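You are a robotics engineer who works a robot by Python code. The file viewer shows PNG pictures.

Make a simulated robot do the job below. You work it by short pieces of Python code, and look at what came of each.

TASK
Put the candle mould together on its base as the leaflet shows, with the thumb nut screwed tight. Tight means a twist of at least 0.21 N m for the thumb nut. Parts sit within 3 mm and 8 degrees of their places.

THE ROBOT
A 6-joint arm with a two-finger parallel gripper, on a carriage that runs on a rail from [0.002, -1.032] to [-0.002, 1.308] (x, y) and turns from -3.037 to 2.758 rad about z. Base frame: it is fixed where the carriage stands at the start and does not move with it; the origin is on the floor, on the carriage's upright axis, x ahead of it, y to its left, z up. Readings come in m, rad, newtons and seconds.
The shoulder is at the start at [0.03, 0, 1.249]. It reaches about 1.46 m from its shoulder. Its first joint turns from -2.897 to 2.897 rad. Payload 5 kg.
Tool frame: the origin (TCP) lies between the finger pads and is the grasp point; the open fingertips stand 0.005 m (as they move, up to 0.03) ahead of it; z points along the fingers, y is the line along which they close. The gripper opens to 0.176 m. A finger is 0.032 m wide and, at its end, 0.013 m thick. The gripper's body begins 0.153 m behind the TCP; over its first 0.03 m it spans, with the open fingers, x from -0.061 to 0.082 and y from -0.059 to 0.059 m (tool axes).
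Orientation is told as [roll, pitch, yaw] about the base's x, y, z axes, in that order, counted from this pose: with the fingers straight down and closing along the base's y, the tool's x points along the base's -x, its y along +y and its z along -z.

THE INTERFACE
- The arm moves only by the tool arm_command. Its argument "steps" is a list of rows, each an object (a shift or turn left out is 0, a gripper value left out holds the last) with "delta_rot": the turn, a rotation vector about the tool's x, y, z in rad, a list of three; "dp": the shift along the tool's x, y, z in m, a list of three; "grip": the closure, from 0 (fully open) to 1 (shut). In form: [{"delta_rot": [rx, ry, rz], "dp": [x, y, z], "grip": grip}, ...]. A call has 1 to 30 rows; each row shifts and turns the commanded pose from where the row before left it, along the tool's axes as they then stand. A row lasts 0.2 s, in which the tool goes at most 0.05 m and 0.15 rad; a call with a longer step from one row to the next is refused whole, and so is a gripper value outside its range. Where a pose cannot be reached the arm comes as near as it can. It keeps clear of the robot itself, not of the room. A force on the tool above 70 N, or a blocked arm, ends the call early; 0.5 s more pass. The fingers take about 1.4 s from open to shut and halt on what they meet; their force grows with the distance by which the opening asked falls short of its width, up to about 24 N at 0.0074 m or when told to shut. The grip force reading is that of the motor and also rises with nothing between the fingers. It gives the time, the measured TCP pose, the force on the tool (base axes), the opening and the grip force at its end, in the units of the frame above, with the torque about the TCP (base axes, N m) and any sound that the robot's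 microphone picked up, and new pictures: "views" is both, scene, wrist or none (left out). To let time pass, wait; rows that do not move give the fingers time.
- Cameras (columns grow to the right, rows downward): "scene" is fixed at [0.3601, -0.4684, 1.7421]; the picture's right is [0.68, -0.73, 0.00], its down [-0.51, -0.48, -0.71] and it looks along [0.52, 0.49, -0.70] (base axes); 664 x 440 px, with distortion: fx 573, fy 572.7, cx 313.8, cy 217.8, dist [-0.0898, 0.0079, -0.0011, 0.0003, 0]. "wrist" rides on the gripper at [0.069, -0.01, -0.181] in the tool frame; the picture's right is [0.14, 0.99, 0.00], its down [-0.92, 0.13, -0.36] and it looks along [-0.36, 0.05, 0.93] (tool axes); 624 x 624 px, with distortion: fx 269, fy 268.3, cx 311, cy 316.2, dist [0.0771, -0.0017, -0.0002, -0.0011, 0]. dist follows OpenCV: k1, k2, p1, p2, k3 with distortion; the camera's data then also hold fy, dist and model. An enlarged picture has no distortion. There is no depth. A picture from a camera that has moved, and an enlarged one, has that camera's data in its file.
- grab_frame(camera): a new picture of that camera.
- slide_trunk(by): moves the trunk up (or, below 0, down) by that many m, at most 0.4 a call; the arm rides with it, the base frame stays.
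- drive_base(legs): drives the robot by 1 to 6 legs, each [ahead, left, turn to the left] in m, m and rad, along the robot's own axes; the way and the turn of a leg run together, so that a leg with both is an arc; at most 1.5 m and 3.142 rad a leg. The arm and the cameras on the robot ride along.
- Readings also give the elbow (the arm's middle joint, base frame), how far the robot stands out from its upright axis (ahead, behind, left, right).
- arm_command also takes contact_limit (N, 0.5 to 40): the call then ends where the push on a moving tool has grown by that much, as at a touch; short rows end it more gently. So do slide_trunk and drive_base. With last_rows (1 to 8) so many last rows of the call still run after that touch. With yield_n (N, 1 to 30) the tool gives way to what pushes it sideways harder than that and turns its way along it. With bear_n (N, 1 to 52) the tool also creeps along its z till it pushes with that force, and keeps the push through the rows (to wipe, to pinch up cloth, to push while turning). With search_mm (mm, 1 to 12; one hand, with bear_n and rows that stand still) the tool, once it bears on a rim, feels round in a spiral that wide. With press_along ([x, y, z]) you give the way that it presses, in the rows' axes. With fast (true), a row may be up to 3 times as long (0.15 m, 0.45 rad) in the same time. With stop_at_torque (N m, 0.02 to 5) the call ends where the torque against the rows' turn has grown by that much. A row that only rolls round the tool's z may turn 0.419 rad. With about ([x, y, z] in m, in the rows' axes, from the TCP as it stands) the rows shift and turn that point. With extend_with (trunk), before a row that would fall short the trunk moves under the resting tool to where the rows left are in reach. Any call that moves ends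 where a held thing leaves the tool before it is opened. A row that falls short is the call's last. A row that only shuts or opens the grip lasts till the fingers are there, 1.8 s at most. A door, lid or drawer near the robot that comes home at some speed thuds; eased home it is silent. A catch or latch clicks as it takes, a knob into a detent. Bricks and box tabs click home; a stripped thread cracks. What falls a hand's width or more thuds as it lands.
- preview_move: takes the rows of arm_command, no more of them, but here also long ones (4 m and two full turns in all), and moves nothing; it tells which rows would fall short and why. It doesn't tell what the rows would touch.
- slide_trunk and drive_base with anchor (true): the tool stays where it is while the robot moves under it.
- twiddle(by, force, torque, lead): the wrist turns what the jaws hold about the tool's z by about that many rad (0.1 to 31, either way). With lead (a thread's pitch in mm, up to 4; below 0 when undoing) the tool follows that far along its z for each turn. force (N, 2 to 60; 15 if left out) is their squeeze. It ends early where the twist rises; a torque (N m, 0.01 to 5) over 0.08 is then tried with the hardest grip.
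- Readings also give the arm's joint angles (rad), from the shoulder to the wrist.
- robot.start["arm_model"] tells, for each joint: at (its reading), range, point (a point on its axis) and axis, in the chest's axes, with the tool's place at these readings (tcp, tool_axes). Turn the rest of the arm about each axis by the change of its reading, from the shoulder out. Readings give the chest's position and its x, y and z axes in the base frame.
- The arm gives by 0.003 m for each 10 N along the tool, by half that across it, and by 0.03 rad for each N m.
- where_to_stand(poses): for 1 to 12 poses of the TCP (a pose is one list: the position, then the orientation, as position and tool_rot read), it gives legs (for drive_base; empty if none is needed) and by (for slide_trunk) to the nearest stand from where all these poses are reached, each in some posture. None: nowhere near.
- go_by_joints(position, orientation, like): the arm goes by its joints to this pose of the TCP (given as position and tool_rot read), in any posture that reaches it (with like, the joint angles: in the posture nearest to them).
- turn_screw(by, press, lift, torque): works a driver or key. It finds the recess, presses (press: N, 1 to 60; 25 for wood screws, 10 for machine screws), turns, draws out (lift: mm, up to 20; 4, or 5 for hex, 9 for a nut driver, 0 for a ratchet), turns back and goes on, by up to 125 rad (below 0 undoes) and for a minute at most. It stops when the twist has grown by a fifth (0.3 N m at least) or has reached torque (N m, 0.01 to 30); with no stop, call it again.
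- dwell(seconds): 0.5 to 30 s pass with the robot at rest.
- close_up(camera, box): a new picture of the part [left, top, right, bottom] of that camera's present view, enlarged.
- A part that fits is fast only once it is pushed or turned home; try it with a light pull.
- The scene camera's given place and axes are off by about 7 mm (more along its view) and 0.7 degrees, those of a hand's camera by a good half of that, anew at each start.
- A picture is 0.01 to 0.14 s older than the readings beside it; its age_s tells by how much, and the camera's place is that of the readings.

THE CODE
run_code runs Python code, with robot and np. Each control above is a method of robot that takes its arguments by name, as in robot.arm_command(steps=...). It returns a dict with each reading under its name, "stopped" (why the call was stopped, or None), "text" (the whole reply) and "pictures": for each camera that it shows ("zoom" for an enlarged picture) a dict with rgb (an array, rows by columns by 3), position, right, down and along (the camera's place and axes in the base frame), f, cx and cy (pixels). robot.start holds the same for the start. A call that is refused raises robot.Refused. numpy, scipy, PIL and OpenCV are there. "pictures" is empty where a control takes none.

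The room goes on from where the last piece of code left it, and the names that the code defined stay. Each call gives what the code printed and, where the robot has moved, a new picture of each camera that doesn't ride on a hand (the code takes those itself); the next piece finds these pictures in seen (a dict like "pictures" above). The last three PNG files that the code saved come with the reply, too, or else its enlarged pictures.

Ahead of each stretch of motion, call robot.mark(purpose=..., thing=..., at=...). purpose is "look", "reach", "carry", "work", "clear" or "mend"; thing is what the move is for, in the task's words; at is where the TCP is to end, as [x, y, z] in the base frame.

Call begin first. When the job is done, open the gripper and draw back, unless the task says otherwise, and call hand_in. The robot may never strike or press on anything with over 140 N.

Request:
begin()

```text
The code runs in /workdir/runs/start0.
t: 0.0
position: [0.4818, 0.4111, 1.2677]
tool_rot: [0.001, -0.001, 0.0]
contact_force: [-0.5, 0.5, -0.9]
wrist_torque: [-0.02, 0.0, 0.02]
width: 0.1761
grip_force: 0.0
joint angles: [-0.737, 0.271, 0.0, 1.983, 0.0, 0.888, 0.737]
elbow: [0.1864, 0.1458, 1.8679]
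trunk travel left (down, up): [-0.216, 0.134]
robot x, y, heading: [0.0035, 0.0011, 0.001]
stands out: [0.553, 0.247, 1.538, 1.262]
chest position: [0.0004, -0.0009, 1.2487]
chest axes: [[1.0, 0.0, 0.0], [0.0, 1.0, 0.0], [0.0, 0.0, 1.0]]
at 0 s; pictures: scene
```

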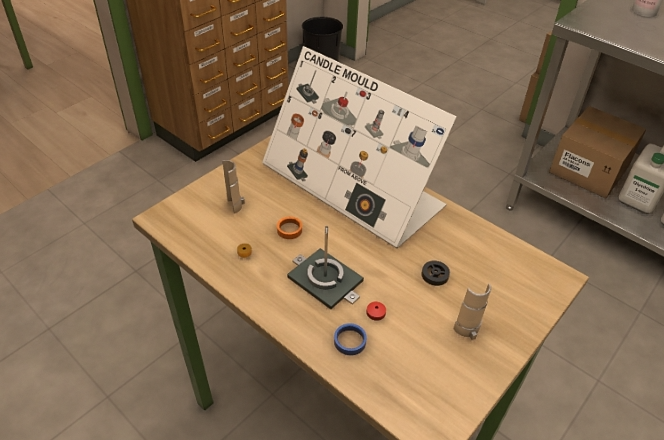

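```python
print(robot.start.keys())
for k,v in robot.start.items():
    if k not in('pictures','text'): print(k,v)
p=robot.start['pictures']
for k,v in p.items(): print(k,{a:b for a,b in v.items() if a!='rgb'})
from PIL import Image
r=robot.close_up(camera='scene',box=[255,35,465,250])
z=r['pictures']['zoom'];print(z['rgb'].shape,{a:b for a,b in z.items() if a!='rgb'})
Image.fromarray(z['rgb']).save('leaf.png')
r=robot.grab_frame(camera='wrist')
Image.fromarray(r['pictures']['wrist']['rgb']).save('w.png')
```

```text
dict_keys(['stopped', 'text', 't', 'position', 'tool_rot', 'contact_force', 'wrist_torque', 'width', 'grip_force', 'joint angles', 'elbow', 'trunk travel left (down, up)', 'robot x, y, heading', 'stands out', 'chest position', 'chest axes', 'pictures', 'arm_model'])
stopped None
t 0.0
position [0.4818, 0.4111, 1.2677]
tool_rot [0.001, -0.001, 0.0]
contact_force [-0.5, 0.5, -0.9]
wrist_torque [-0.02, 0.0, 0.02]
width 0.1761
grip_force 0.0
joint angles [-0.737, 0.271, 0.0, 1.983, 0.0, 0.888, 0.737]
elbow [0.1864, 0.1458, 1.8679]
trunk travel left (down, up) [-0.216, 0.134]
robot x, y, heading [0.0035, 0.0011, 0.001]
stands out [0.553, 0.247, 1.538, 1.262]
chest position [0.0004, -0.0009, 1.2487]
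chest axes [[1.0, 0.0, 0.0], [0.0, 1.0, 0.0], [0.0, 0.0, 1.0]]
arm_model {'at': [-0.73635, 0.27, 0.0, 1.98304, 0.0, 0.8882, 0.73618], 'range': [[-2.86234, 2.86234], [-1.46608, 2.05949], [0.0, 0.0], [0.03491, 2.56563], [-2.86234, 2.86234], [-2.00713, 2.00713], [-3.00197, 3.00197]], 'point': [[0.03, 0.0, -0.178], [0.03, 0.0, 0.0], [0.0685, 0.0349, 0.1878], [0.1905, 0.1455, 0.6141], [0.2981, 0.243, 0.5541], [0.482, 0.4098, 0.3524], [0.4821, 0.4098, 0.2824]], 'axis': [[0.0, 0.0, -1.0], [-0.6716, 0.7409, 0.0], [0.0, 0.0, 0.0], [-0.6716, 0.7409, 0.0], [0.5751, 0.5213, -0.6305], [-0.6716, 0.7409, 0.0], [0.0003, 0.0002, -1.0]], 'slides': [False, False, False, False, False, False, False], 'tcp': [0.4821, 0.4098, 0.0194], 'tool_axes': [[-1.0, -0.0002, -0.0003], [-0.0002, 1.0, 0.0002], [0.0003, 0.0002, -1.0]]}
scene {'position': array([ 0.3601, -0.4684,  1.7421]), 'right': array([ 0.6825, -0.7309,  0.    ]), 'down': array([-0.5136, -0.4796, -0.7115]), 'along': array([ 0.52  ,  0.4856, -0.7027]), 'f': 573.0, 'cx': 313.8, 'cy': 217.8, 'fy': 572.7, 'dist': array([-0.0898,  0.0079, -0.0011,  0.0003,  0.    ]), 'model': 'radial', 'age_s': 0.115}
wrist {'position': array([0.4126, 0.4021, 1.4491]), 'right': array([-1.390e-01,  9.903e-01,  6.000e-04]), 'down': array([0.9228, 0.1293, 0.3631]), 'along': array([ 0.3595,  0.0511, -0.9317]), 'f': 269.0, 'cx': 311.0, 'cy': 316.2, 'fy': 268.3, 'dist': array([ 0.0771, -0.0017, -0.0002, -0.0011,  0.    ]), 'model': 'radial', 'age_s': 0.027}
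(441, 664, 3) {'position': array([ 0.3601, -0.4684,  1.7421]), 'right': array([ 0.6825, -0.7309,  0.    ]), 'down': array([-0.5136, -0.4796, -0.7115]), 'along': array([ 0.52  ,  0.4856, -0.7027]), 'f': 1157.9, 'cx': 236.8, 'cy': 374.8, 'age_s': 0.115}
at 0 s; pictures: leaf.png, w.png
```

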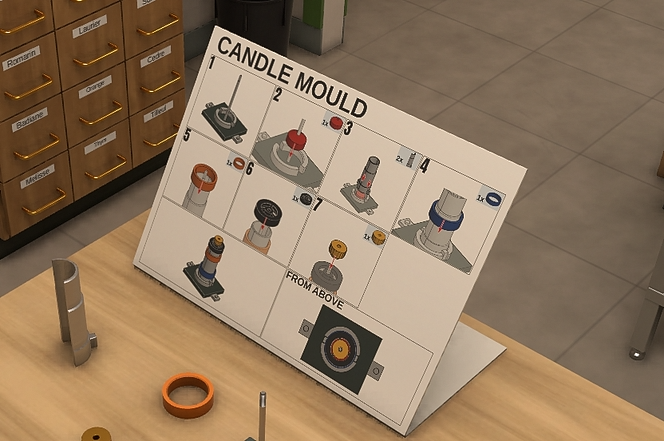

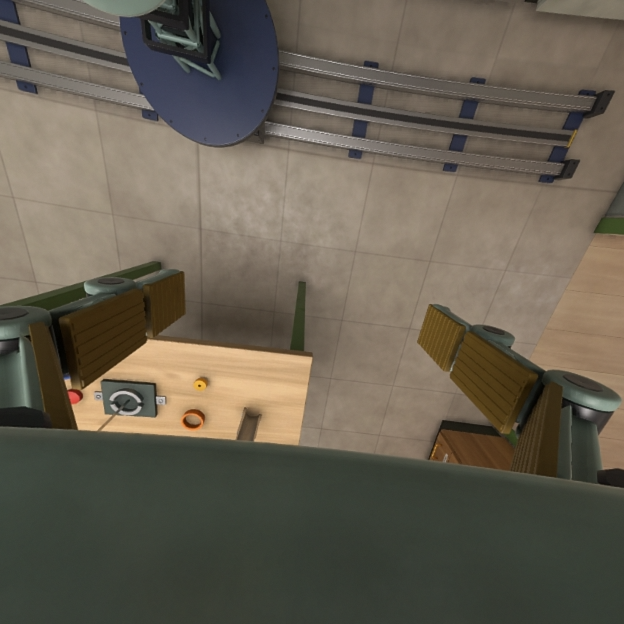

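```python
def zoom(box,name=None,cam='scene'):
    r=robot.close_up(camera=cam,box=box)
    z=r['pictures']['zoom']
    if name: Image.fromarray(z['rgb']).save(name)
    return z
z1=zoom([280,60,385,130],'a.png')
z2=zoom([355,90,460,160],'b.png')
z3=zoom([275,105,380,175],'c.png')
```

```text
at 0 s; pictures: a.png, b.png, c.png
```

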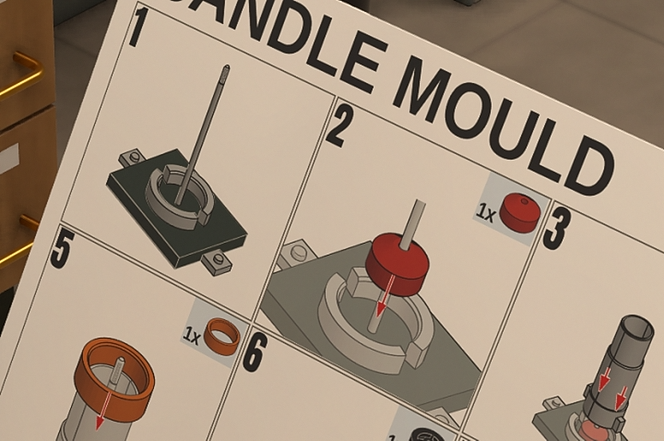

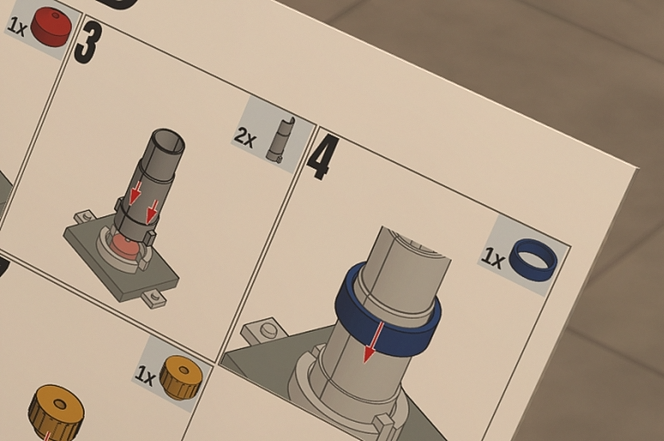

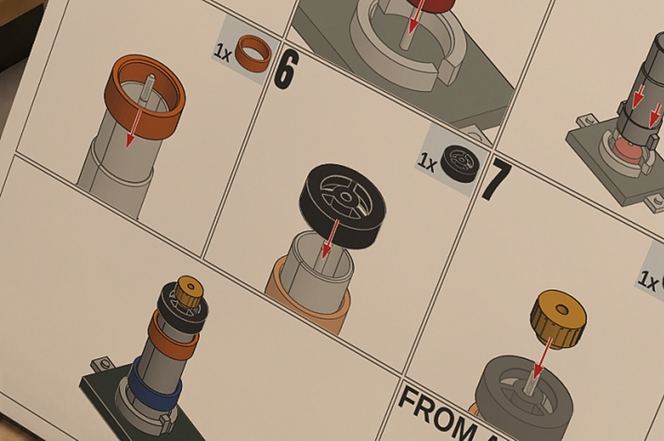

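```python
z1=zoom([265,135,370,205],'a.png')
z2=zoom([320,165,425,235],'b.png')
z3=zoom([270,220,390,315],'c.png')
```

```text
at 0 s; pictures: a.png, b.png, c.png
```

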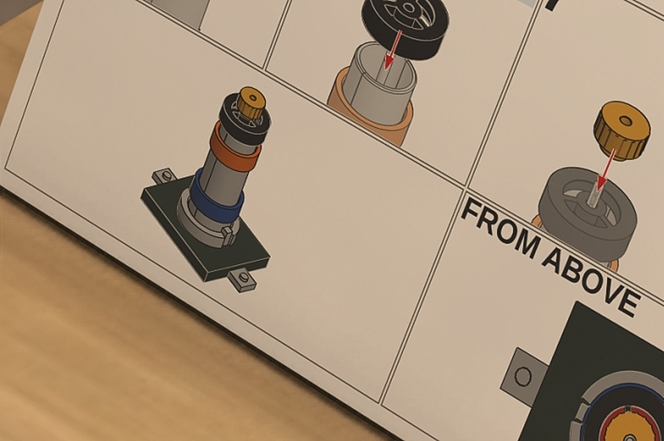

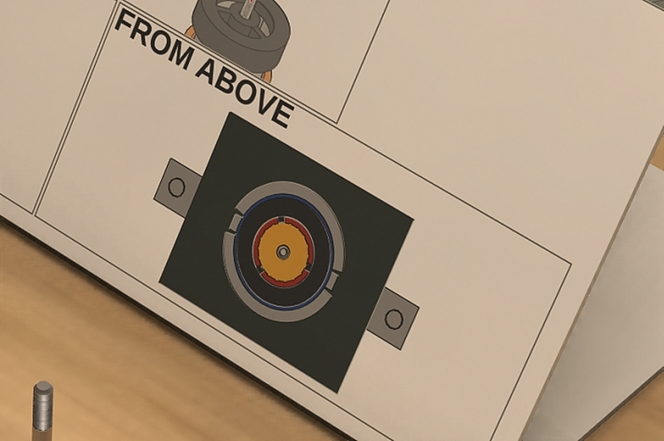

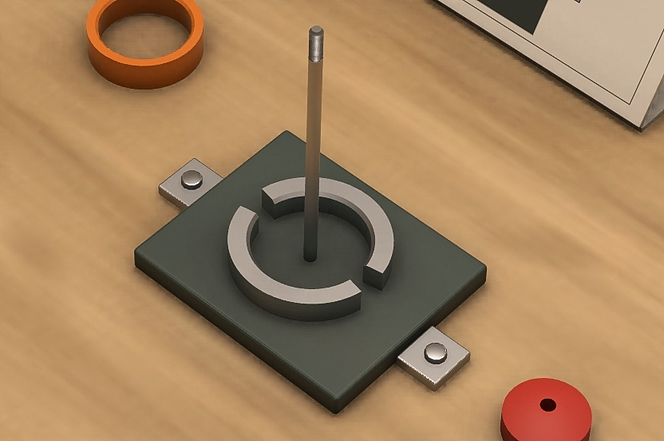

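```python
z1=zoom([185,152,290,222],'a.png')
z2=zoom([420,275,525,345],'b.png')
z3=zoom([310,290,415,360],'c.png')
```

```text
at 0 s; pictures: a.png, b.png, c.png
```

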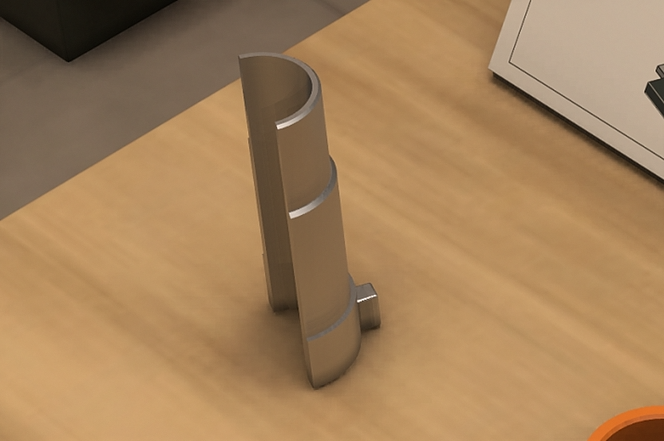

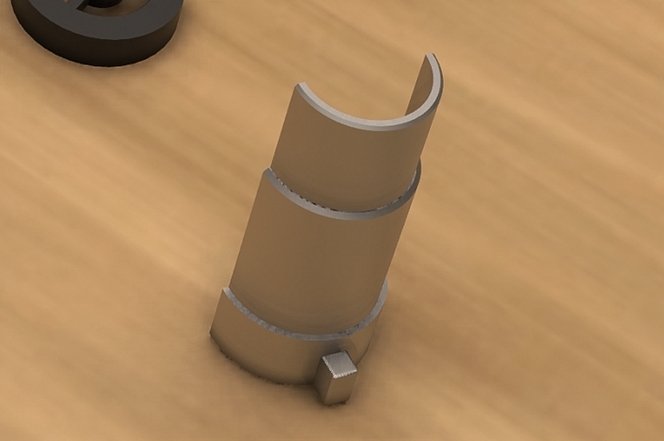

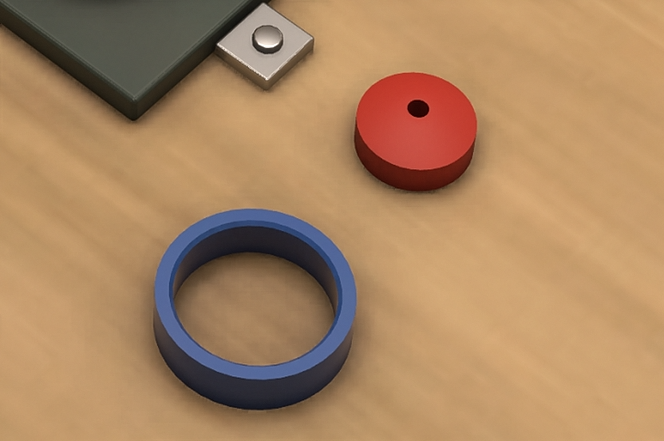

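```python
z1=zoom([215,205,320,275],'a.png')
z2=zoom([385,240,490,310],'b.png')
z3=zoom([275,240,380,310],'c.png')
```

```text
at 0 s; pictures: a.png, b.png, c.png
```

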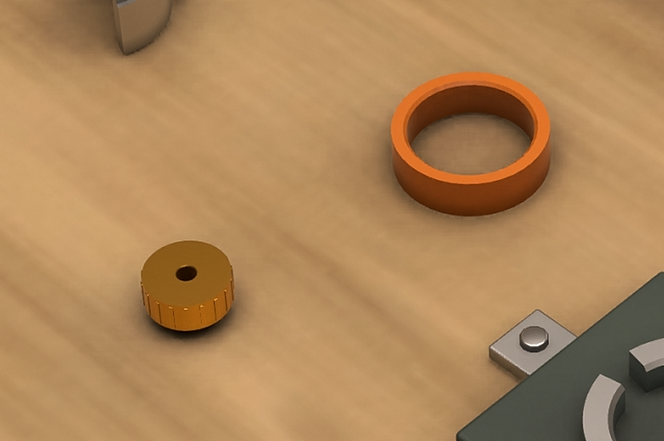

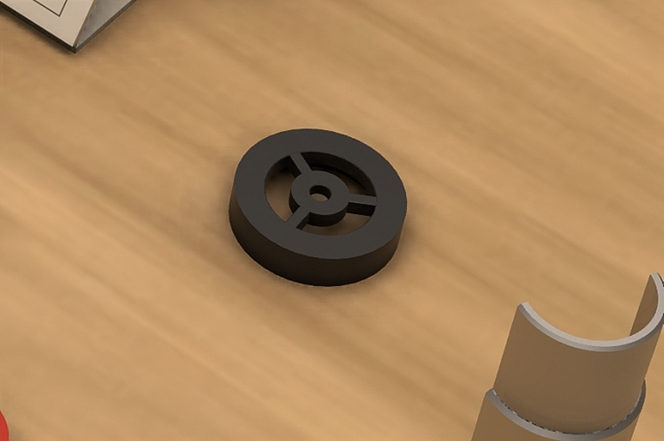

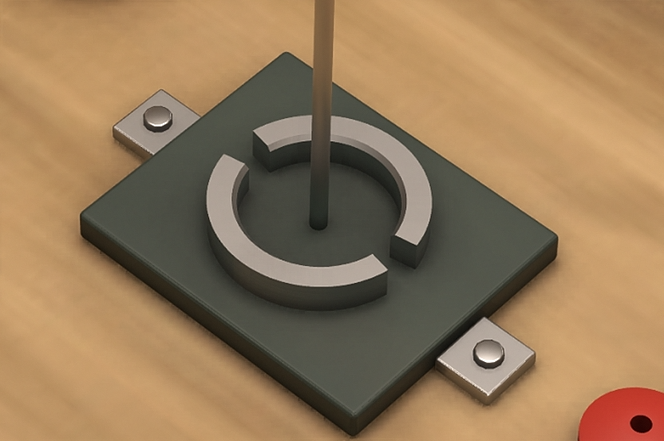

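```python
import cv2, pickle
def ray(p,u,v):
    f=p['f'];fy=p.get('fy',f)
    if 'dist' in p and p['dist'] is not None:
        K=np.array([[f,0,p['cx']],[0,fy,p['cy']],[0,0,1.]])
        x,y=cv2.undistortPointsIter(np.array([[[u,v]]],float),K,np.array(p['dist'],float),None,None,(3,100,1e-9))[0,0]
    else:
        x,y=(u-p['cx'])/f,(v-p['cy'])/fy
    d=np.array(p['along'])+x*np.array(p['right'])+y*np.array(p['down'])
    return np.array(p['position'],float),d/np.linalg.norm(d)
def onz(p,u,v,z):
    o,d=ray(p,u,v);return o+d*(z-o[2])/d[2]
def proj(p,P):
    P=np.atleast_2d(P)-np.array(p['position'])
    c=np.stack([P@p['right'],P@p['down'],P@p['along']],1)
    f=p['f'];fy=p.get('fy',f)
    K=np.array([[f,0,p['cx']],[0,fy,p['cy']],[0,0,1.]])
    d=np.array(p['dist'],float) if p.get('dist') is not None else np.zeros(5)
    return cv2.projectPoints(c,np.zeros(3),np.zeros(3),K,d)[0][:,0]
def tri(obs):
    A=np.zeros((3,3));b=np.zeros(3);rs=[]
    for p,u,v in obs:
        o,d=ray(p,u,v);M=np.eye(3)-np.outer(d,d);A+=M;b+=M@o;rs.append((o,M))
    X=np.linalg.solve(A,b)
    return X,[round(float(np.linalg.norm(M@(X-o))),4) for o,M in rs]
np.set_printoptions(precision=4,suppress=True)
w1=zoom([60,350,180,450],'a.png','wrist')
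w2=zoom([170,350,290,450],'b.png','wrist')
print({a:b for a,b in w1.items() if a!='rgb'},w1['rgb'].shape)
```

```text
{'position': array([0.4126, 0.4021, 1.4491]), 'right': array([-0.139 ,  0.9903,  0.0006]), 'down': array([0.9228, 0.1293, 0.3631]), 'along': array([ 0.3595,  0.0511, -0.9317]), 'f': 1527.7, 'cx': 1341.7, 'cy': -146.8, 'age_s': 0.027} (624, 624, 3)
at 0 s; pictures: a.png, b.png
```

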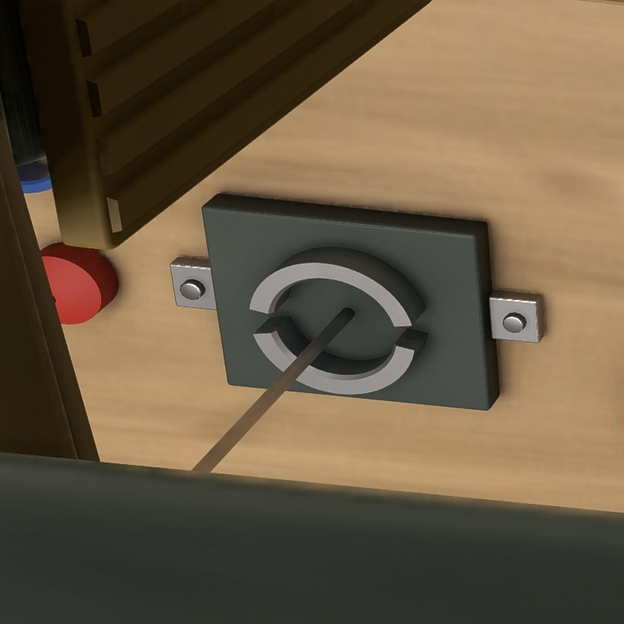

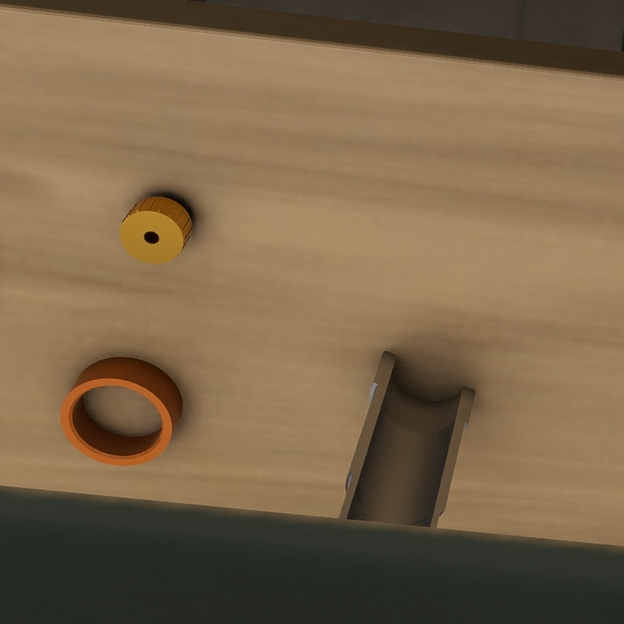

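```python
sN,sC,sB=z1,z2,z3
sL=zoom([185,152,290,222]);sR=zoom([420,275,525,345]);sP=zoom([310,290,415,360]);sB2=zoom([270,220,390,315])
print('nut top',tri([(sN,186,273),(w2,151.5,237.5)]))
print('orange top',tri([(sN,471,128),(w2,117.5,422)]))
print('bolt L',tri([(sB,157.5,117),(w1,513.5,323.5)]))
print('bolt R',tri([(sB,488.5,352),(w1,191,290)]))
print('rod foot',tri([(sB,318.5,224),(w1,349,313)]))
print('plate corner',tri([(sB,81,215),(w1,478,235)]),tri([(sB,354,417),(w1,204,208)]),tri([(sB,287,53),(w1,490,409)]),tri([(sB,557,236),(w1,228,384)]))
print('shell feet',tri([(sL,314,388),(w2,388,352)]),tri([(sL,275,311),(w2,472,390)]))
```

```text
nut top (array([0.8514, 0.1827, 0.8695]), [0.0083, 0.0083])
orange top (array([0.9661, 0.1642, 0.8678]), [0.0097, 0.0097])
bolt L (array([0.915 , 0.0845, 0.8624]), [0.009, 0.009])
bolt R (array([ 0.9137, -0.0587,  0.8655]), [0.009, 0.009])
rod foot (array([0.9148, 0.0129, 0.8674]), [0.0093, 0.0093])
plate corner (array([0.8672, 0.072 , 0.8638]), [0.0085, 0.0085]) (array([ 0.8662, -0.046 ,  0.8672]), [0.009, 0.009]) (array([0.9641, 0.072 , 0.8645]), [0.0097, 0.0097]) (array([ 0.9621, -0.0458,  0.8687]), [0.0097, 0.0097])
shell feet (array([0.92  , 0.2944, 0.8488]), [0.0094, 0.0094]) (array([0.9395, 0.3384, 0.8465]), [0.0101, 0.0101])
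at 0 s; pictures: 019_zoom.png, 020_zoom.png, 021_zoom.png
```

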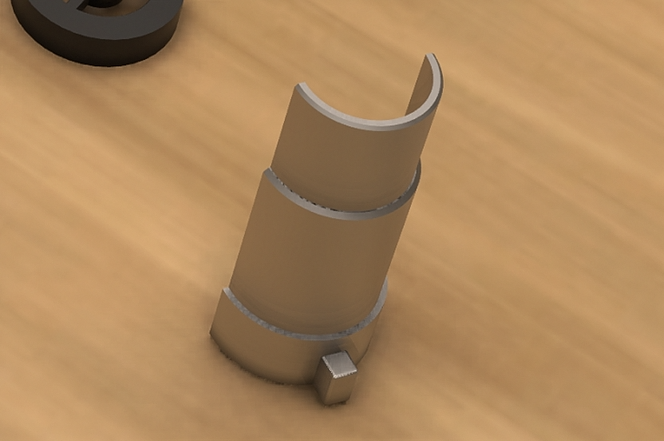

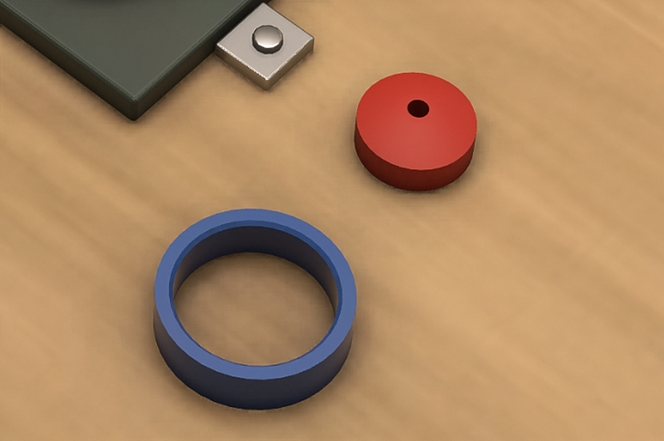

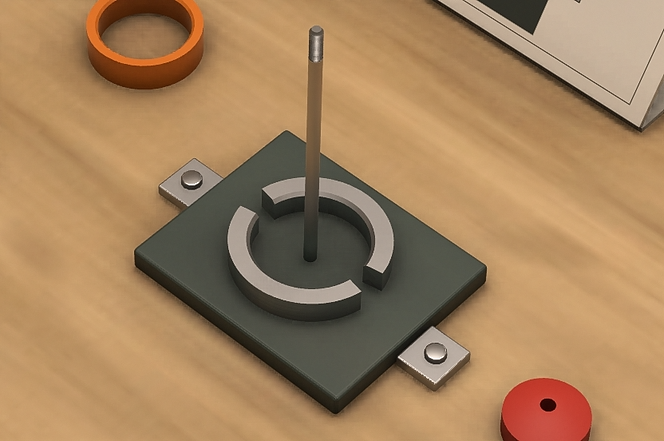

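```python
S0=robot.start['pictures']['scene'];W0=robot.start['pictures']['wrist']
T=0.85
def hgt(p,u,v,xy):
    o,d=ray(p,u,v);t=((np.array(xy)-o[:2])@d[:2])/(d[:2]@d[:2]);return o+t*d
foot=onz(sB2,310,258,T+.012);print('rod foot',foot,'top',hgt(sB2,316.5,30,foot[:2]),'thread start',hgt(sB2,316,60,foot[:2]))
print('plug',onz(sP,418,108,T+.02),np.linalg.norm(onz(sP,355,122,T+.014)-onz(sP,477,122,T+.014)))
print('blue',onz(sP,255,293,T+.016),np.linalg.norm(onz(sP,154,293,T+.016)-onz(sP,357,293,T+.016)),np.linalg.norm(onz(sP,174,293,T+.016)-onz(sP,337,293,T+.016)))
print('orange',onz(sN,471,128,T+.016),np.linalg.norm(onz(sN,391,128,T+.016)-onz(sN,551,128,T+.016)))
print('nut',onz(sN,186,273,T+.018),np.linalg.norm(onz(sN,141,273,T+.018)-onz(sN,232,273,T+.018)))
print('cap',onz(sC,320,193,T+.016),np.linalg.norm(onz(sC,232,193,T+.016)-onz(sC,407,193,T+.016)))
a=onz(sL,314,388,T);b=onz(sL,275,311,T);print('L',a,b,hgt(sL,278,125,a[:2]),hgt(sL,239,56,b[:2]),hgt(sL,290,215,a[:2]),hgt(sL,308,342,a[:2]))
a=onz(sR,210,335,T);print('R',a,hgt(sR,298,85,a[:2]),onz(sR,336,403,T))
print('Rtop',onz(sR,298,85,T+.125),onz(sR,433,53,T+.125))
print('leaf',onz(S0,263,164,T),onz(S0,397,246,T),onz(S0,445,206,T))
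print('table',onz(S0,133,219,T),onz(S0,588,278,T))
print('collar',np.linalg.norm(onz(sB,207,202,T+.024)-onz(sB,432,202,T+.024)),np.linalg.norm(onz(sB,237,202,T+.024)-onz(sB,403,202,T+.024)))
```

```text
rod foot [0.907  0.0111 0.862 ] top [0.9074 0.0107 1.0018] thread start [0.9075 0.0106 0.9848]
plug [ 0.9112 -0.115   0.87  ] 0.03700214576972493
blue [ 0.8296 -0.1201  0.866 ] 0.0589515752882247 0.047335501339806095
orange [0.9559 0.1592 0.866 ] 0.054856109925072505
nut [0.843  0.1791 0.868 ] 0.029920223664467213
cap [ 1.0646 -0.1446  0.866 ] 0.0561257030107139
L [0.9086 0.2868 0.85  ] [0.9256 0.3275 0.85  ] [0.9086 0.2868 0.9722] [0.9258 0.3274 0.969 ] [0.9085 0.2868 0.9323] [0.9087 0.2867 0.8726]
R [ 0.9818 -0.2439  0.85  ] [ 0.9829 -0.247   0.9729] [ 0.987  -0.2847  0.85  ]
Rtop [ 0.9813 -0.2476  0.975 ] [ 1.0167 -0.269   0.975 ]
leaf [1.0725 0.3673 0.85  ] [ 1.0782 -0.0385  0.85  ] [ 1.2516 -0.0439  0.85  ]
table [0.742  0.4402 0.85  ] [ 1.2741 -0.381   0.85  ]
collar 0.07074881861795125 0.05219690618035511
at 0 s; pictures: none, as the robot has not moved
```

```python
from scipy.spatial.transform import Rotation as Ro, Slerp
R0=np.diag([-1.,1,-1])
def Rof(rpy): return Ro.from_euler('xyz',rpy).as_matrix()@R0
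st={'last':robot.start,'p':np.array(robot.start['position']),'R':Rof(robot.start['tool_rot']),'g':0.0}
def show(r):
    print({k:r.get(k) for k in ('t','stopped','position','tool_rot','contact_force','wrist_torque','width','grip_force')})
def sync(r):
    st['last']=r;st['p']=np.array(r['position']);st['R']=Rof(r['tool_rot'])
def G(w): return float(np.clip(1-w/0.176,0,1))
def plan(wps,step=0.045,rstep=0.13,grip=None,gspan=(0,1),ease=True,smooth=0.02,p0=None,Rs=None):
    # wps: list of (xyz, yaw or rpy); returns rows along a rounded path
    P=[st['p'] if p0 is None else p0];Rr=[st['R'] if Rs is None else Rs]
    for p,o in wps:
        P.append(np.array(p,float));Rr.append(Rr[-1] if o is None else Rof([0,0,o] if np.isscalar(o) else o))
    P=np.array(P);Rr=Ro.from_matrix(np.array(Rr))
    seg=[max(np.linalg.norm(P[i+1]-P[i])/step,(Rr[i].inv()*Rr[i+1]).magnitude()/rstep,1e-6) for i in range(len(P)-1)]
    s=np.r_[0,np.cumsum(seg)];L=s[-1]
    if ease and L>1.5:
        n=int(np.ceil(L+1.0));w=np.ones(n);w[0]=w[-1]=0.5
    else:
        n=max(1,int(np.ceil(L)));w=np.ones(n)
    ts=np.minimum(np.cumsum(w)/w.sum()*L,L)
    sl=Slerp(s,Rr);rows=[];p=P[0];R=Rr[0].as_matrix();g0=st['g']
    for i,t in enumerate(ts):
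        q=np.array([np.interp(t,s,P[:,k]) for k in range(3)]);Q=sl(t).as_matrix()
        row={'dp':(R.T@(q-p)).tolist(),'delta_rot':Ro.from_matrix(R.T@Q).as_rotvec().tolist()}
        if grip is not None:
            a=np.clip(((i+1)/n-gspan[0])/(gspan[1]-gspan[0]),0,1);row['grip']=float(g0+(grip-g0)*a)
        rows.append(row);p=q;R=Q
    return rows,p,R
def go(wps,grip=None,hold=0,kw={},**k):
    rows,p,R=plan(wps,grip=grip,**k)
    rows+= [{'dp':[0,0,0]} for _ in range(hold)]
    assert len(rows)<=30,len(rows)
    r=robot.arm_command(steps=rows,**kw)
    if grip is not None: st['g']=grip
    sync(r);st['cmd']=p;show(r);print('  err mm',np.round((st['p']-p)*1e3,1),'rows',len(rows))
    return r
def wpic(name=None):
    p=robot.grab_frame(camera='wrist')['pictures']['wrist']
    if name: Image.fromarray(p['rgb']).save(name)
    return p
def zat(cam,P,half=52,name=None,ref=None):
    ref=ref or (S0 if cam=='scene' else wpic())
    u,v=proj(ref,P)[0];hv=half*(440/664 if cam=='scene' else 1)
    W,H=(664,440) if cam=='scene' else (624,624)
    u=np.clip(u,half,W-half);v=np.clip(v,hv,H-hv)
    z=zoom([int(round(u-half)),int(round(v-hv)),int(round(u+half)),int(round(v+hv))],name,cam)
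    z['tcp']=st['p'].copy();z['R']=st['R'].copy();z['cam']=cam
    return z
for z in (w1,w2,W0): z['tcp']=st['p'].copy();z['R']=st['R'].copy();z['cam']='wrist'
for z in (sN,sC,sB,sL,sR,sP,sB2,S0): z['cam']='scene'
rows,_,_=plan([([0.81,0.0,1.13],0),([0.911,-0.115,1.0],0),([0.911,-0.115,0.89],0)])
print(robot.preview_move(steps=rows)['text'])
robot.mark(purpose='reach',thing='red plug',at=[0.911,-0.115,0.885])
r=go([([0.81,0.0,1.13],0)])
W1=wpic('w.png')
```

```text
every row is in reach
{'t': 3.5, 'stopped': None, 'position': [0.8114, -0.0002, 1.1319], 'tool_rot': [0.002, 0.001, 0.0], 'contact_force': [-0.7, -1.3, -1.3], 'wrist_torque': [0.02, 0.02, 0.02], 'width': 0.1761, 'grip_force': 0.0}
  err mm [ 1.4 -0.2  1.9] rows 14
at 3 s; pictures: scene, w.png
```

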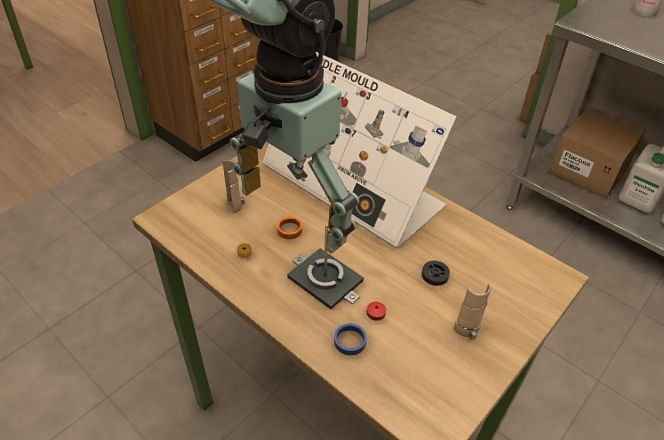

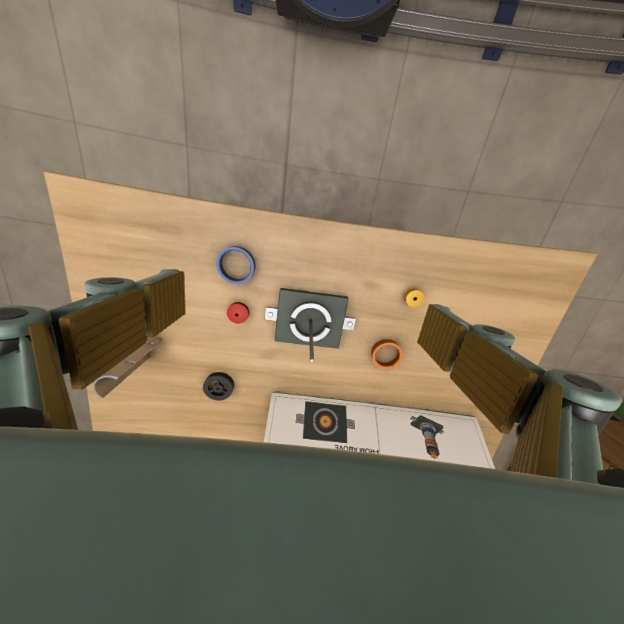

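```python
def wz(box,name=None):
    z=zoom(box,name,'wrist');z['tcp']=st['p'].copy();z['R']=st['R'].copy();z['cam']='wrist';return z
def sz(box,name=None):
    z=zoom(box,name,'scene');z['tcp']=st['p'].copy();z['R']=st['R'].copy();z['cam']='scene';return z
W1['tcp']=st['p'].copy();W1['R']=st['R'].copy();W1['cam']='wrist'
a1=wz([258,272,362,376],'a.png');a2=wz([185,235,289,339],'b.png');a3=wz([345,278,449,382],'c.png')
print(st['last']['text'])
```

```text
t: 3.5
position: [0.8114, -0.0002, 1.1319]
tool_rot: [0.002, 0.001, 0.0]
contact_force: [-0.7, -1.3, -1.3]
wrist_torque: [0.02, 0.02, 0.02]
width: 0.1761
grip_force: 0.0
joint angles: [0.003, 0.611, 0.0, 1.719, 0.003, 0.813, -0.007]
elbow: [0.4396, 0.001, 1.755]
joints allow a turn about the tool's z of: [2.967, -2.967]
trunk travel left (down, up): [-0.216, 0.134]
robot x, y, heading: [0.0035, 0.0011, 0.001]
stands out: [0.872, 0.247, 1.538, 1.262]
chest position: [0.0005, -0.0009, 1.2488]
chest axes: [[1.0, 0.0001, 0.0], [-0.0001, 1.0, 0.0], [0.0, 0.0, 1.0]]
at 3 s; pictures: a.png, b.png, c.png
```

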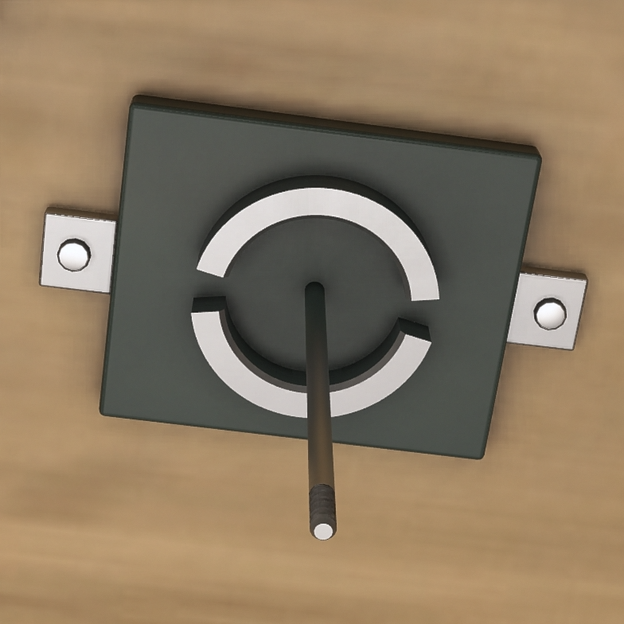

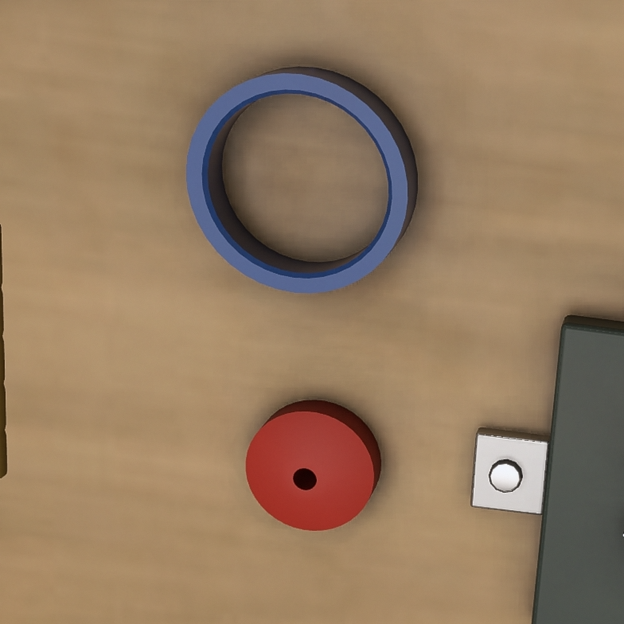

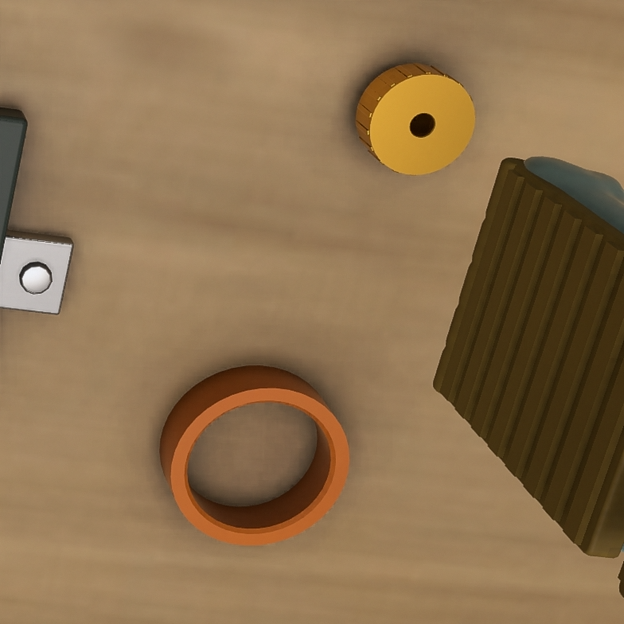

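```python
a4=wz([166,333,270,437],'a.png');a5=wz([75,310,179,414],'b.png');a6=wz([275,370,379,474],'c.png')
```

```text
at 3 s; pictures: a.png, b.png, c.png
```

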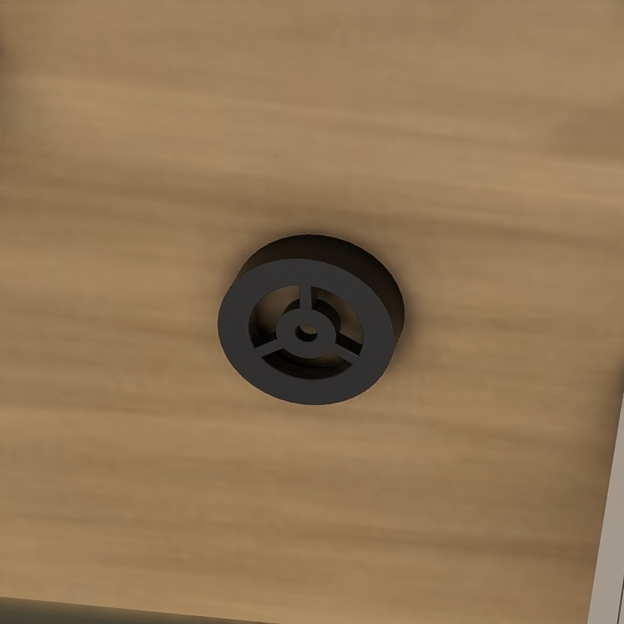

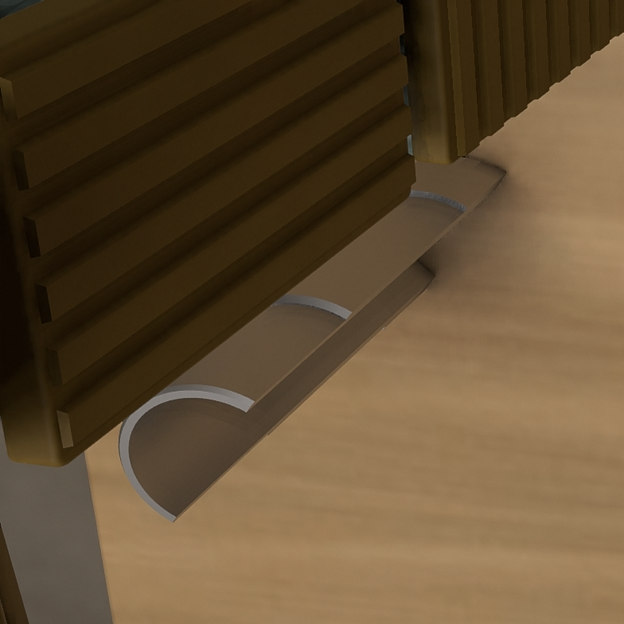

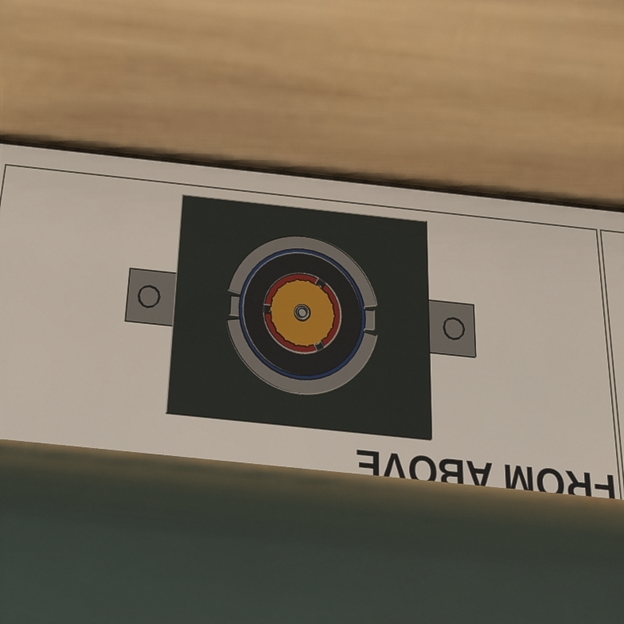

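```python
f1=wz([115,250,219,354],'a.png');f2=wz([385,285,489,389],'b.png');f3=sz([222,140,372,255],'c.png')
def tp(v): return st['p']+st['R']@np.array(v)
for f,s in((f1,-1),(f2,1)):
    print(proj(f,[tp([.016,s*.088,.005]),tp([-.016,s*.088,.005])]))
print(proj(f3,[tp([a,s*.088,.005]) for a in(.016,-.016) for s in (1,-1)]))
```

```text
[[431.9928 148.8516]
 [437.0198 405.4884]]
[[319.9799 141.6291]
 [243.6838 375.0635]]
[[138.7504 173.7241]
 [446.1489 380.6175]
 [193.8004 137.9567]
 [500.698  337.2979]]
at 3 s; pictures: a.png, b.png, c.png
```

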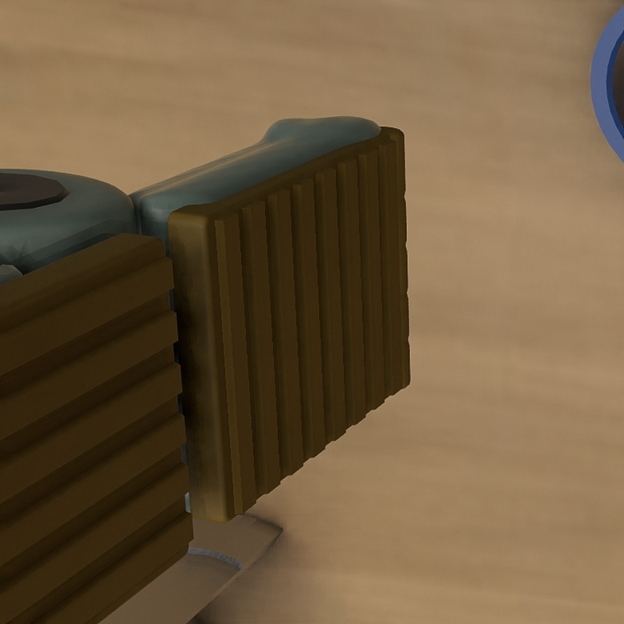

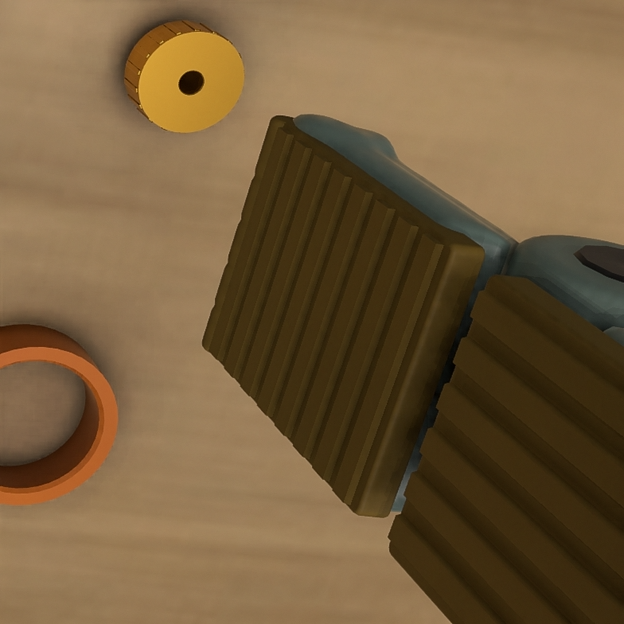

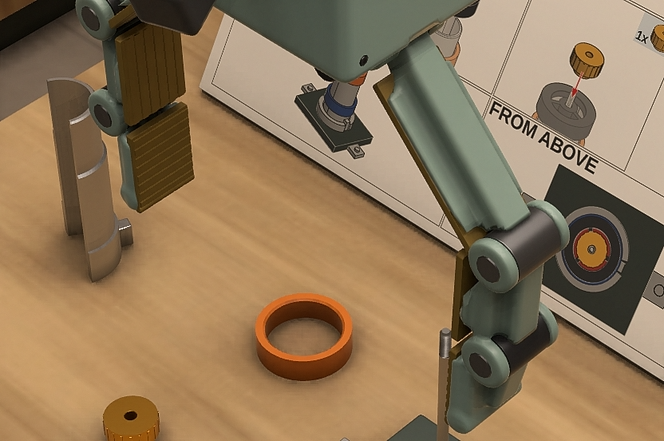

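```python
from scipy.optimize import least_squares
OBS=[]  # (name,pic,u,v)
def add(name,*l):
    for p,u,v in l: OBS.append((name,p,u,v))
add('nut',(sN,186,273),(w2,151.5,237.5),(a3,422,125),(f2,191,82.5))
add('orange',(sN,471,128),(w2,117.5,422),(a3,259.5,466.5))
add('boltL',(sB,157.5,116),(w1,513,324),(a1,550,314.5),(a3,35.5,278.5))
add('boltR',(sB,488.5,351),(w1,190.5,290.5),(a1,73.5,256),(a2,505.5,476))
add('tip',(sB2,316.5,30),(a1,323,531.5))
add('plug',(sP,418,108),(a2,304.5,479))
add('blue',(sP,255,293),(a2,297.5,183))
add('cap',(sC,320,192.5),(a4,306,333))
# collar end corners (outer, top)
add('c1',(sB,224,153.5),(w1,412,324),(a1,439.5,299))
add('c2',(sB,253,130),(w1,414.5,350),(a1,432,341))
add('c3',(sB,387,271),(w1,249.5,308.5),(a1,196.5,269))
add('c4',(sB,419,245),(w1,253,334),(a1,191,312))
add('Rtop1',(sR,298,85),(a5,250,411))
add('Rtop2',(sR,434,53),(a5,173,521))
add('Rfoot1',(sR,209.5,335),(a5,506,173))
add('Lf1',(sL,314,388),(w2,386,352))
TOOL=[(f1,(1,-1),403,130),(f1,(-1,-1),409,384),(f2,(1,1),273,118),(f2,(-1,1),202,346),(f3,(1,1),140,212),(f3,(-1,1),193,177)]
cal={'wrist':np.zeros(6),'scene':np.zeros(6)}
def corr(p,c=None,pn=None):
    c=cal[p['cam']] if c is None else c
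    Rc=np.array([p['right'],p['down'],p['along']]).T;o=np.array(p['position'])
    U,_,Vt=np.linalg.svd(Rc);Rc=U@Vt
    o=o+Rc@c[:3];Rc=Rc@Ro.from_rotvec(c[3:]).as_matrix()
    if pn is not None:
        D=Ro.from_rotvec(pn[3:]).as_matrix();o=p['tcp']+pn[:3]+D@(o-p['tcp']);Rc=D@Rc
    q=dict(p);q.update(position=o,right=Rc[:,0],down=Rc[:,1],along=Rc[:,2]);return q
def key(p): return tuple(np.round(p['tcp'],5))
def BA(verbose=True):
    names=sorted({o[0] for o in OBS});poses=sorted({key(o[1]) for o in OBS if o[1]['cam']=='wrist'})
    X0=[tri([(corr(p),u,v) for n,p,u,v in OBS if n==nm])[0] for nm in names]
    x0=np.r_[cal['wrist'],cal['scene'],0.005,0.016,0.088,np.zeros(6*len(poses)),np.ravel(X0)]
    k=15+6*len(poses)
    def res(x):
        c={'wrist':x[:6],'scene':x[6:12]};r=[]
        for n,p,u,v in OBS:
            pn=x[15+6*poses.index(key(p)):][:6] if p['cam']=='wrist' else None
            i=names.index(n);r+=list((proj(corr(p,c[p['cam']],pn),x[k+3*i:k+3*i+3])[0]-[u,v])/1.0)
        for p,(a,b),u,v in TOOL:
            P=p['tcp']+p['R']@np.array([a*x[13],b*x[14],x[12]])
            r+=list((proj(corr(p,c[p['cam']]),P)[0]-[u,v])/2.5)
        r+=list(x[:3]/.003)+list(x[3:6]/.005)+list(x[6:9]/.006)+list(x[9:12]/.009)
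        r+=[(x[12]-.005)/.001,(x[13]-.016)/.0005,(x[14]-.088)/.0007]
        r+=list((x[15:k].reshape(-1,6)/np.array([.0003]*3+[.001]*3)).ravel())
        return np.array(r)
    s=least_squares(res,x0,x_scale=1e-3,loss='soft_l1',f_scale=2)
    x=s.x;cal['wrist']=x[:6];cal['scene']=x[6:12]
    sd=np.sqrt(np.diag(np.linalg.inv(s.jac.T@s.jac)))
    PT={n:x[k+3*i:k+3*i+3] for i,n in enumerate(names)}
    if verbose:
        print('wrist',x[:6],sd[:6]);print('scene',x[6:12]);print('finger',x[12:15]);print('poses',x[15:k].reshape(-1,6))
        r=res(x)
        for i,n in enumerate(names): print(n,PT[n],np.round(sd[k+3*i:k+3*i+3]*1e3,1),[round(float(np.hypot(*r[2*j:2*j+2])),1) for j,o in enumerate(OBS) if o[0]==n])
        print('tool',np.round(r[2*len(OBS):2*len(OBS)+2*len(TOOL)]*2.5,1))
    return PT
PT=BA()
```

```text
wrist [ 0.0025  0.0034 -0.0009  0.0039  0.0081  0.0046] [0.0007 0.0007 0.0015 0.003  0.0029 0.0014]
scene [-0.002  -0.0072 -0.014   0.009   0.0038 -0.0044]
finger [0.0055 0.0158 0.0876]
poses [[-0.     -0.     -0.     -0.0005  0.0005  0.0002]
 [ 0.0001  0.      0.      0.0008 -0.0002 -0.0006]]
Lf1 [0.9245 0.3024 0.8543] [1.4 1.4 2.1] [0.9, 1.3]
Rfoot1 [ 0.9972 -0.2399  0.8569] [1.7 1.2 3.3] [0.8, 0.8]
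Rtop1 [ 1.0017 -0.2418  0.9772] [1.7 1.2 2.8] [2.7, 2.1]
Rtop2 [ 1.0376 -0.264   0.9766] [1.9 1.3 2.9] [1.5, 1.2]
blue [ 0.8415 -0.1142  0.8722] [1.1 0.8 2.8] [0.9, 0.8]
boltL [0.9218 0.0924 0.864 ] [1.2 1.1 2.3] [0.7, 0.5, 0.4, 0.5]
boltR [ 0.9217 -0.0518  0.8646] [1.3 0.8 2.8] [0.7, 0.4, 0.3, 0.7]
c1 [0.9151 0.0559 0.8794] [1.2 1.  2.4] [0.5, 1.3, 0.4]
c2 [0.9288 0.0559 0.8796] [1.2 1.  2.4] [0.8, 0.1, 0.7]
c3 [ 0.915  -0.0151  0.8797] [1.2 0.9 2.6] [0.8, 0.3, 0.7]
c4 [ 0.9292 -0.0153  0.8796] [1.3 0.9 2.7] [1.5, 0.1, 1.4]
cap [ 1.0843 -0.1375  0.8706] [2.1 1.  3.3] [0.4, 0.4]
nut [0.8566 0.1914 0.8728] [1.1 1.2 2. ] [0.5, 0.1, 0.2, 0.1]
orange [0.9728 0.1726 0.8701] [1.3 1.3 2.2] [0.1, 0.8, 0.4]
plug [ 0.9262 -0.1081  0.8747] [1.3 0.8 2.9] [0.1, 0.1]
tip [0.9221 0.0207 1.0078] [1.1 0.6 2.2] [0.3, 0.2]
tool [-0.4  0.8  0.   0.1  0.5 -1.2  0.4  0.3  0.5  0.1  1.   0.3]
at 3 s; pictures: none, as the robot has not moved
```

```python
robot.mark(purpose='reach',thing='red plug',at=[0.926,-0.108,0.89])
r=go([([0.905,-0.098,1.04],0),([0.926,-0.108,0.96],0)],grip=G(0.056),step=0.035,hold=1)
W2=wpic('w.png');W2.update(tcp=st['p'].copy(),R=st['R'].copy(),cam='wrist')
```

```text
{'t': 5.8, 'stopped': None, 'position': [0.9234, -0.1091, 0.957], 'tool_rot': [-0.005, 0.0, 0.003], 'contact_force': [1.2, -0.3, -0.8], 'wrist_torque': [-0.02, -0.04, 0.02], 'width': 0.0563, 'grip_force': 0.1}
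  err mm [-2.6 -1.1 -3. ] rows 10
at 6 s; pictures: scene, w.png
```

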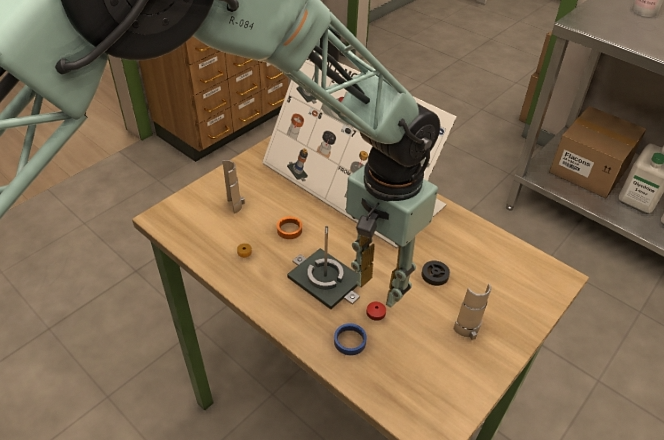

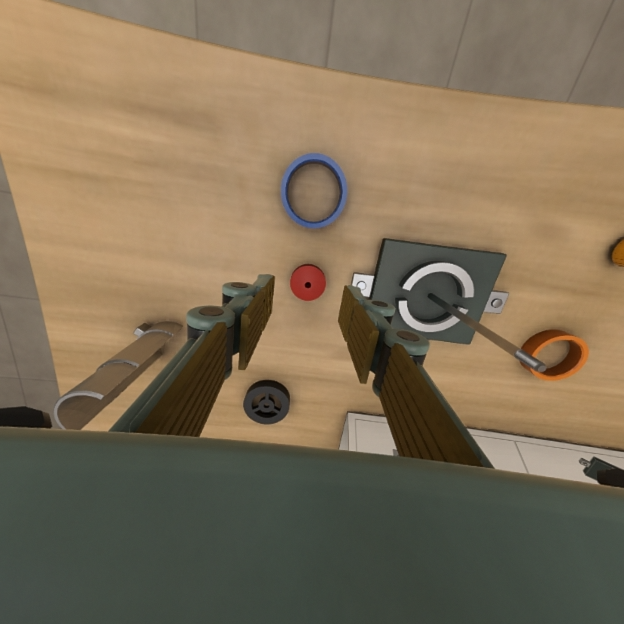

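```python
b1=wz([250,235,380,365],'a.png');b2=wz([385,245,515,375],'b.png');b3=wz([490,300,600,410],'c.png')
```

```text
at 6 s; pictures: a.png, b.png, c.png
```

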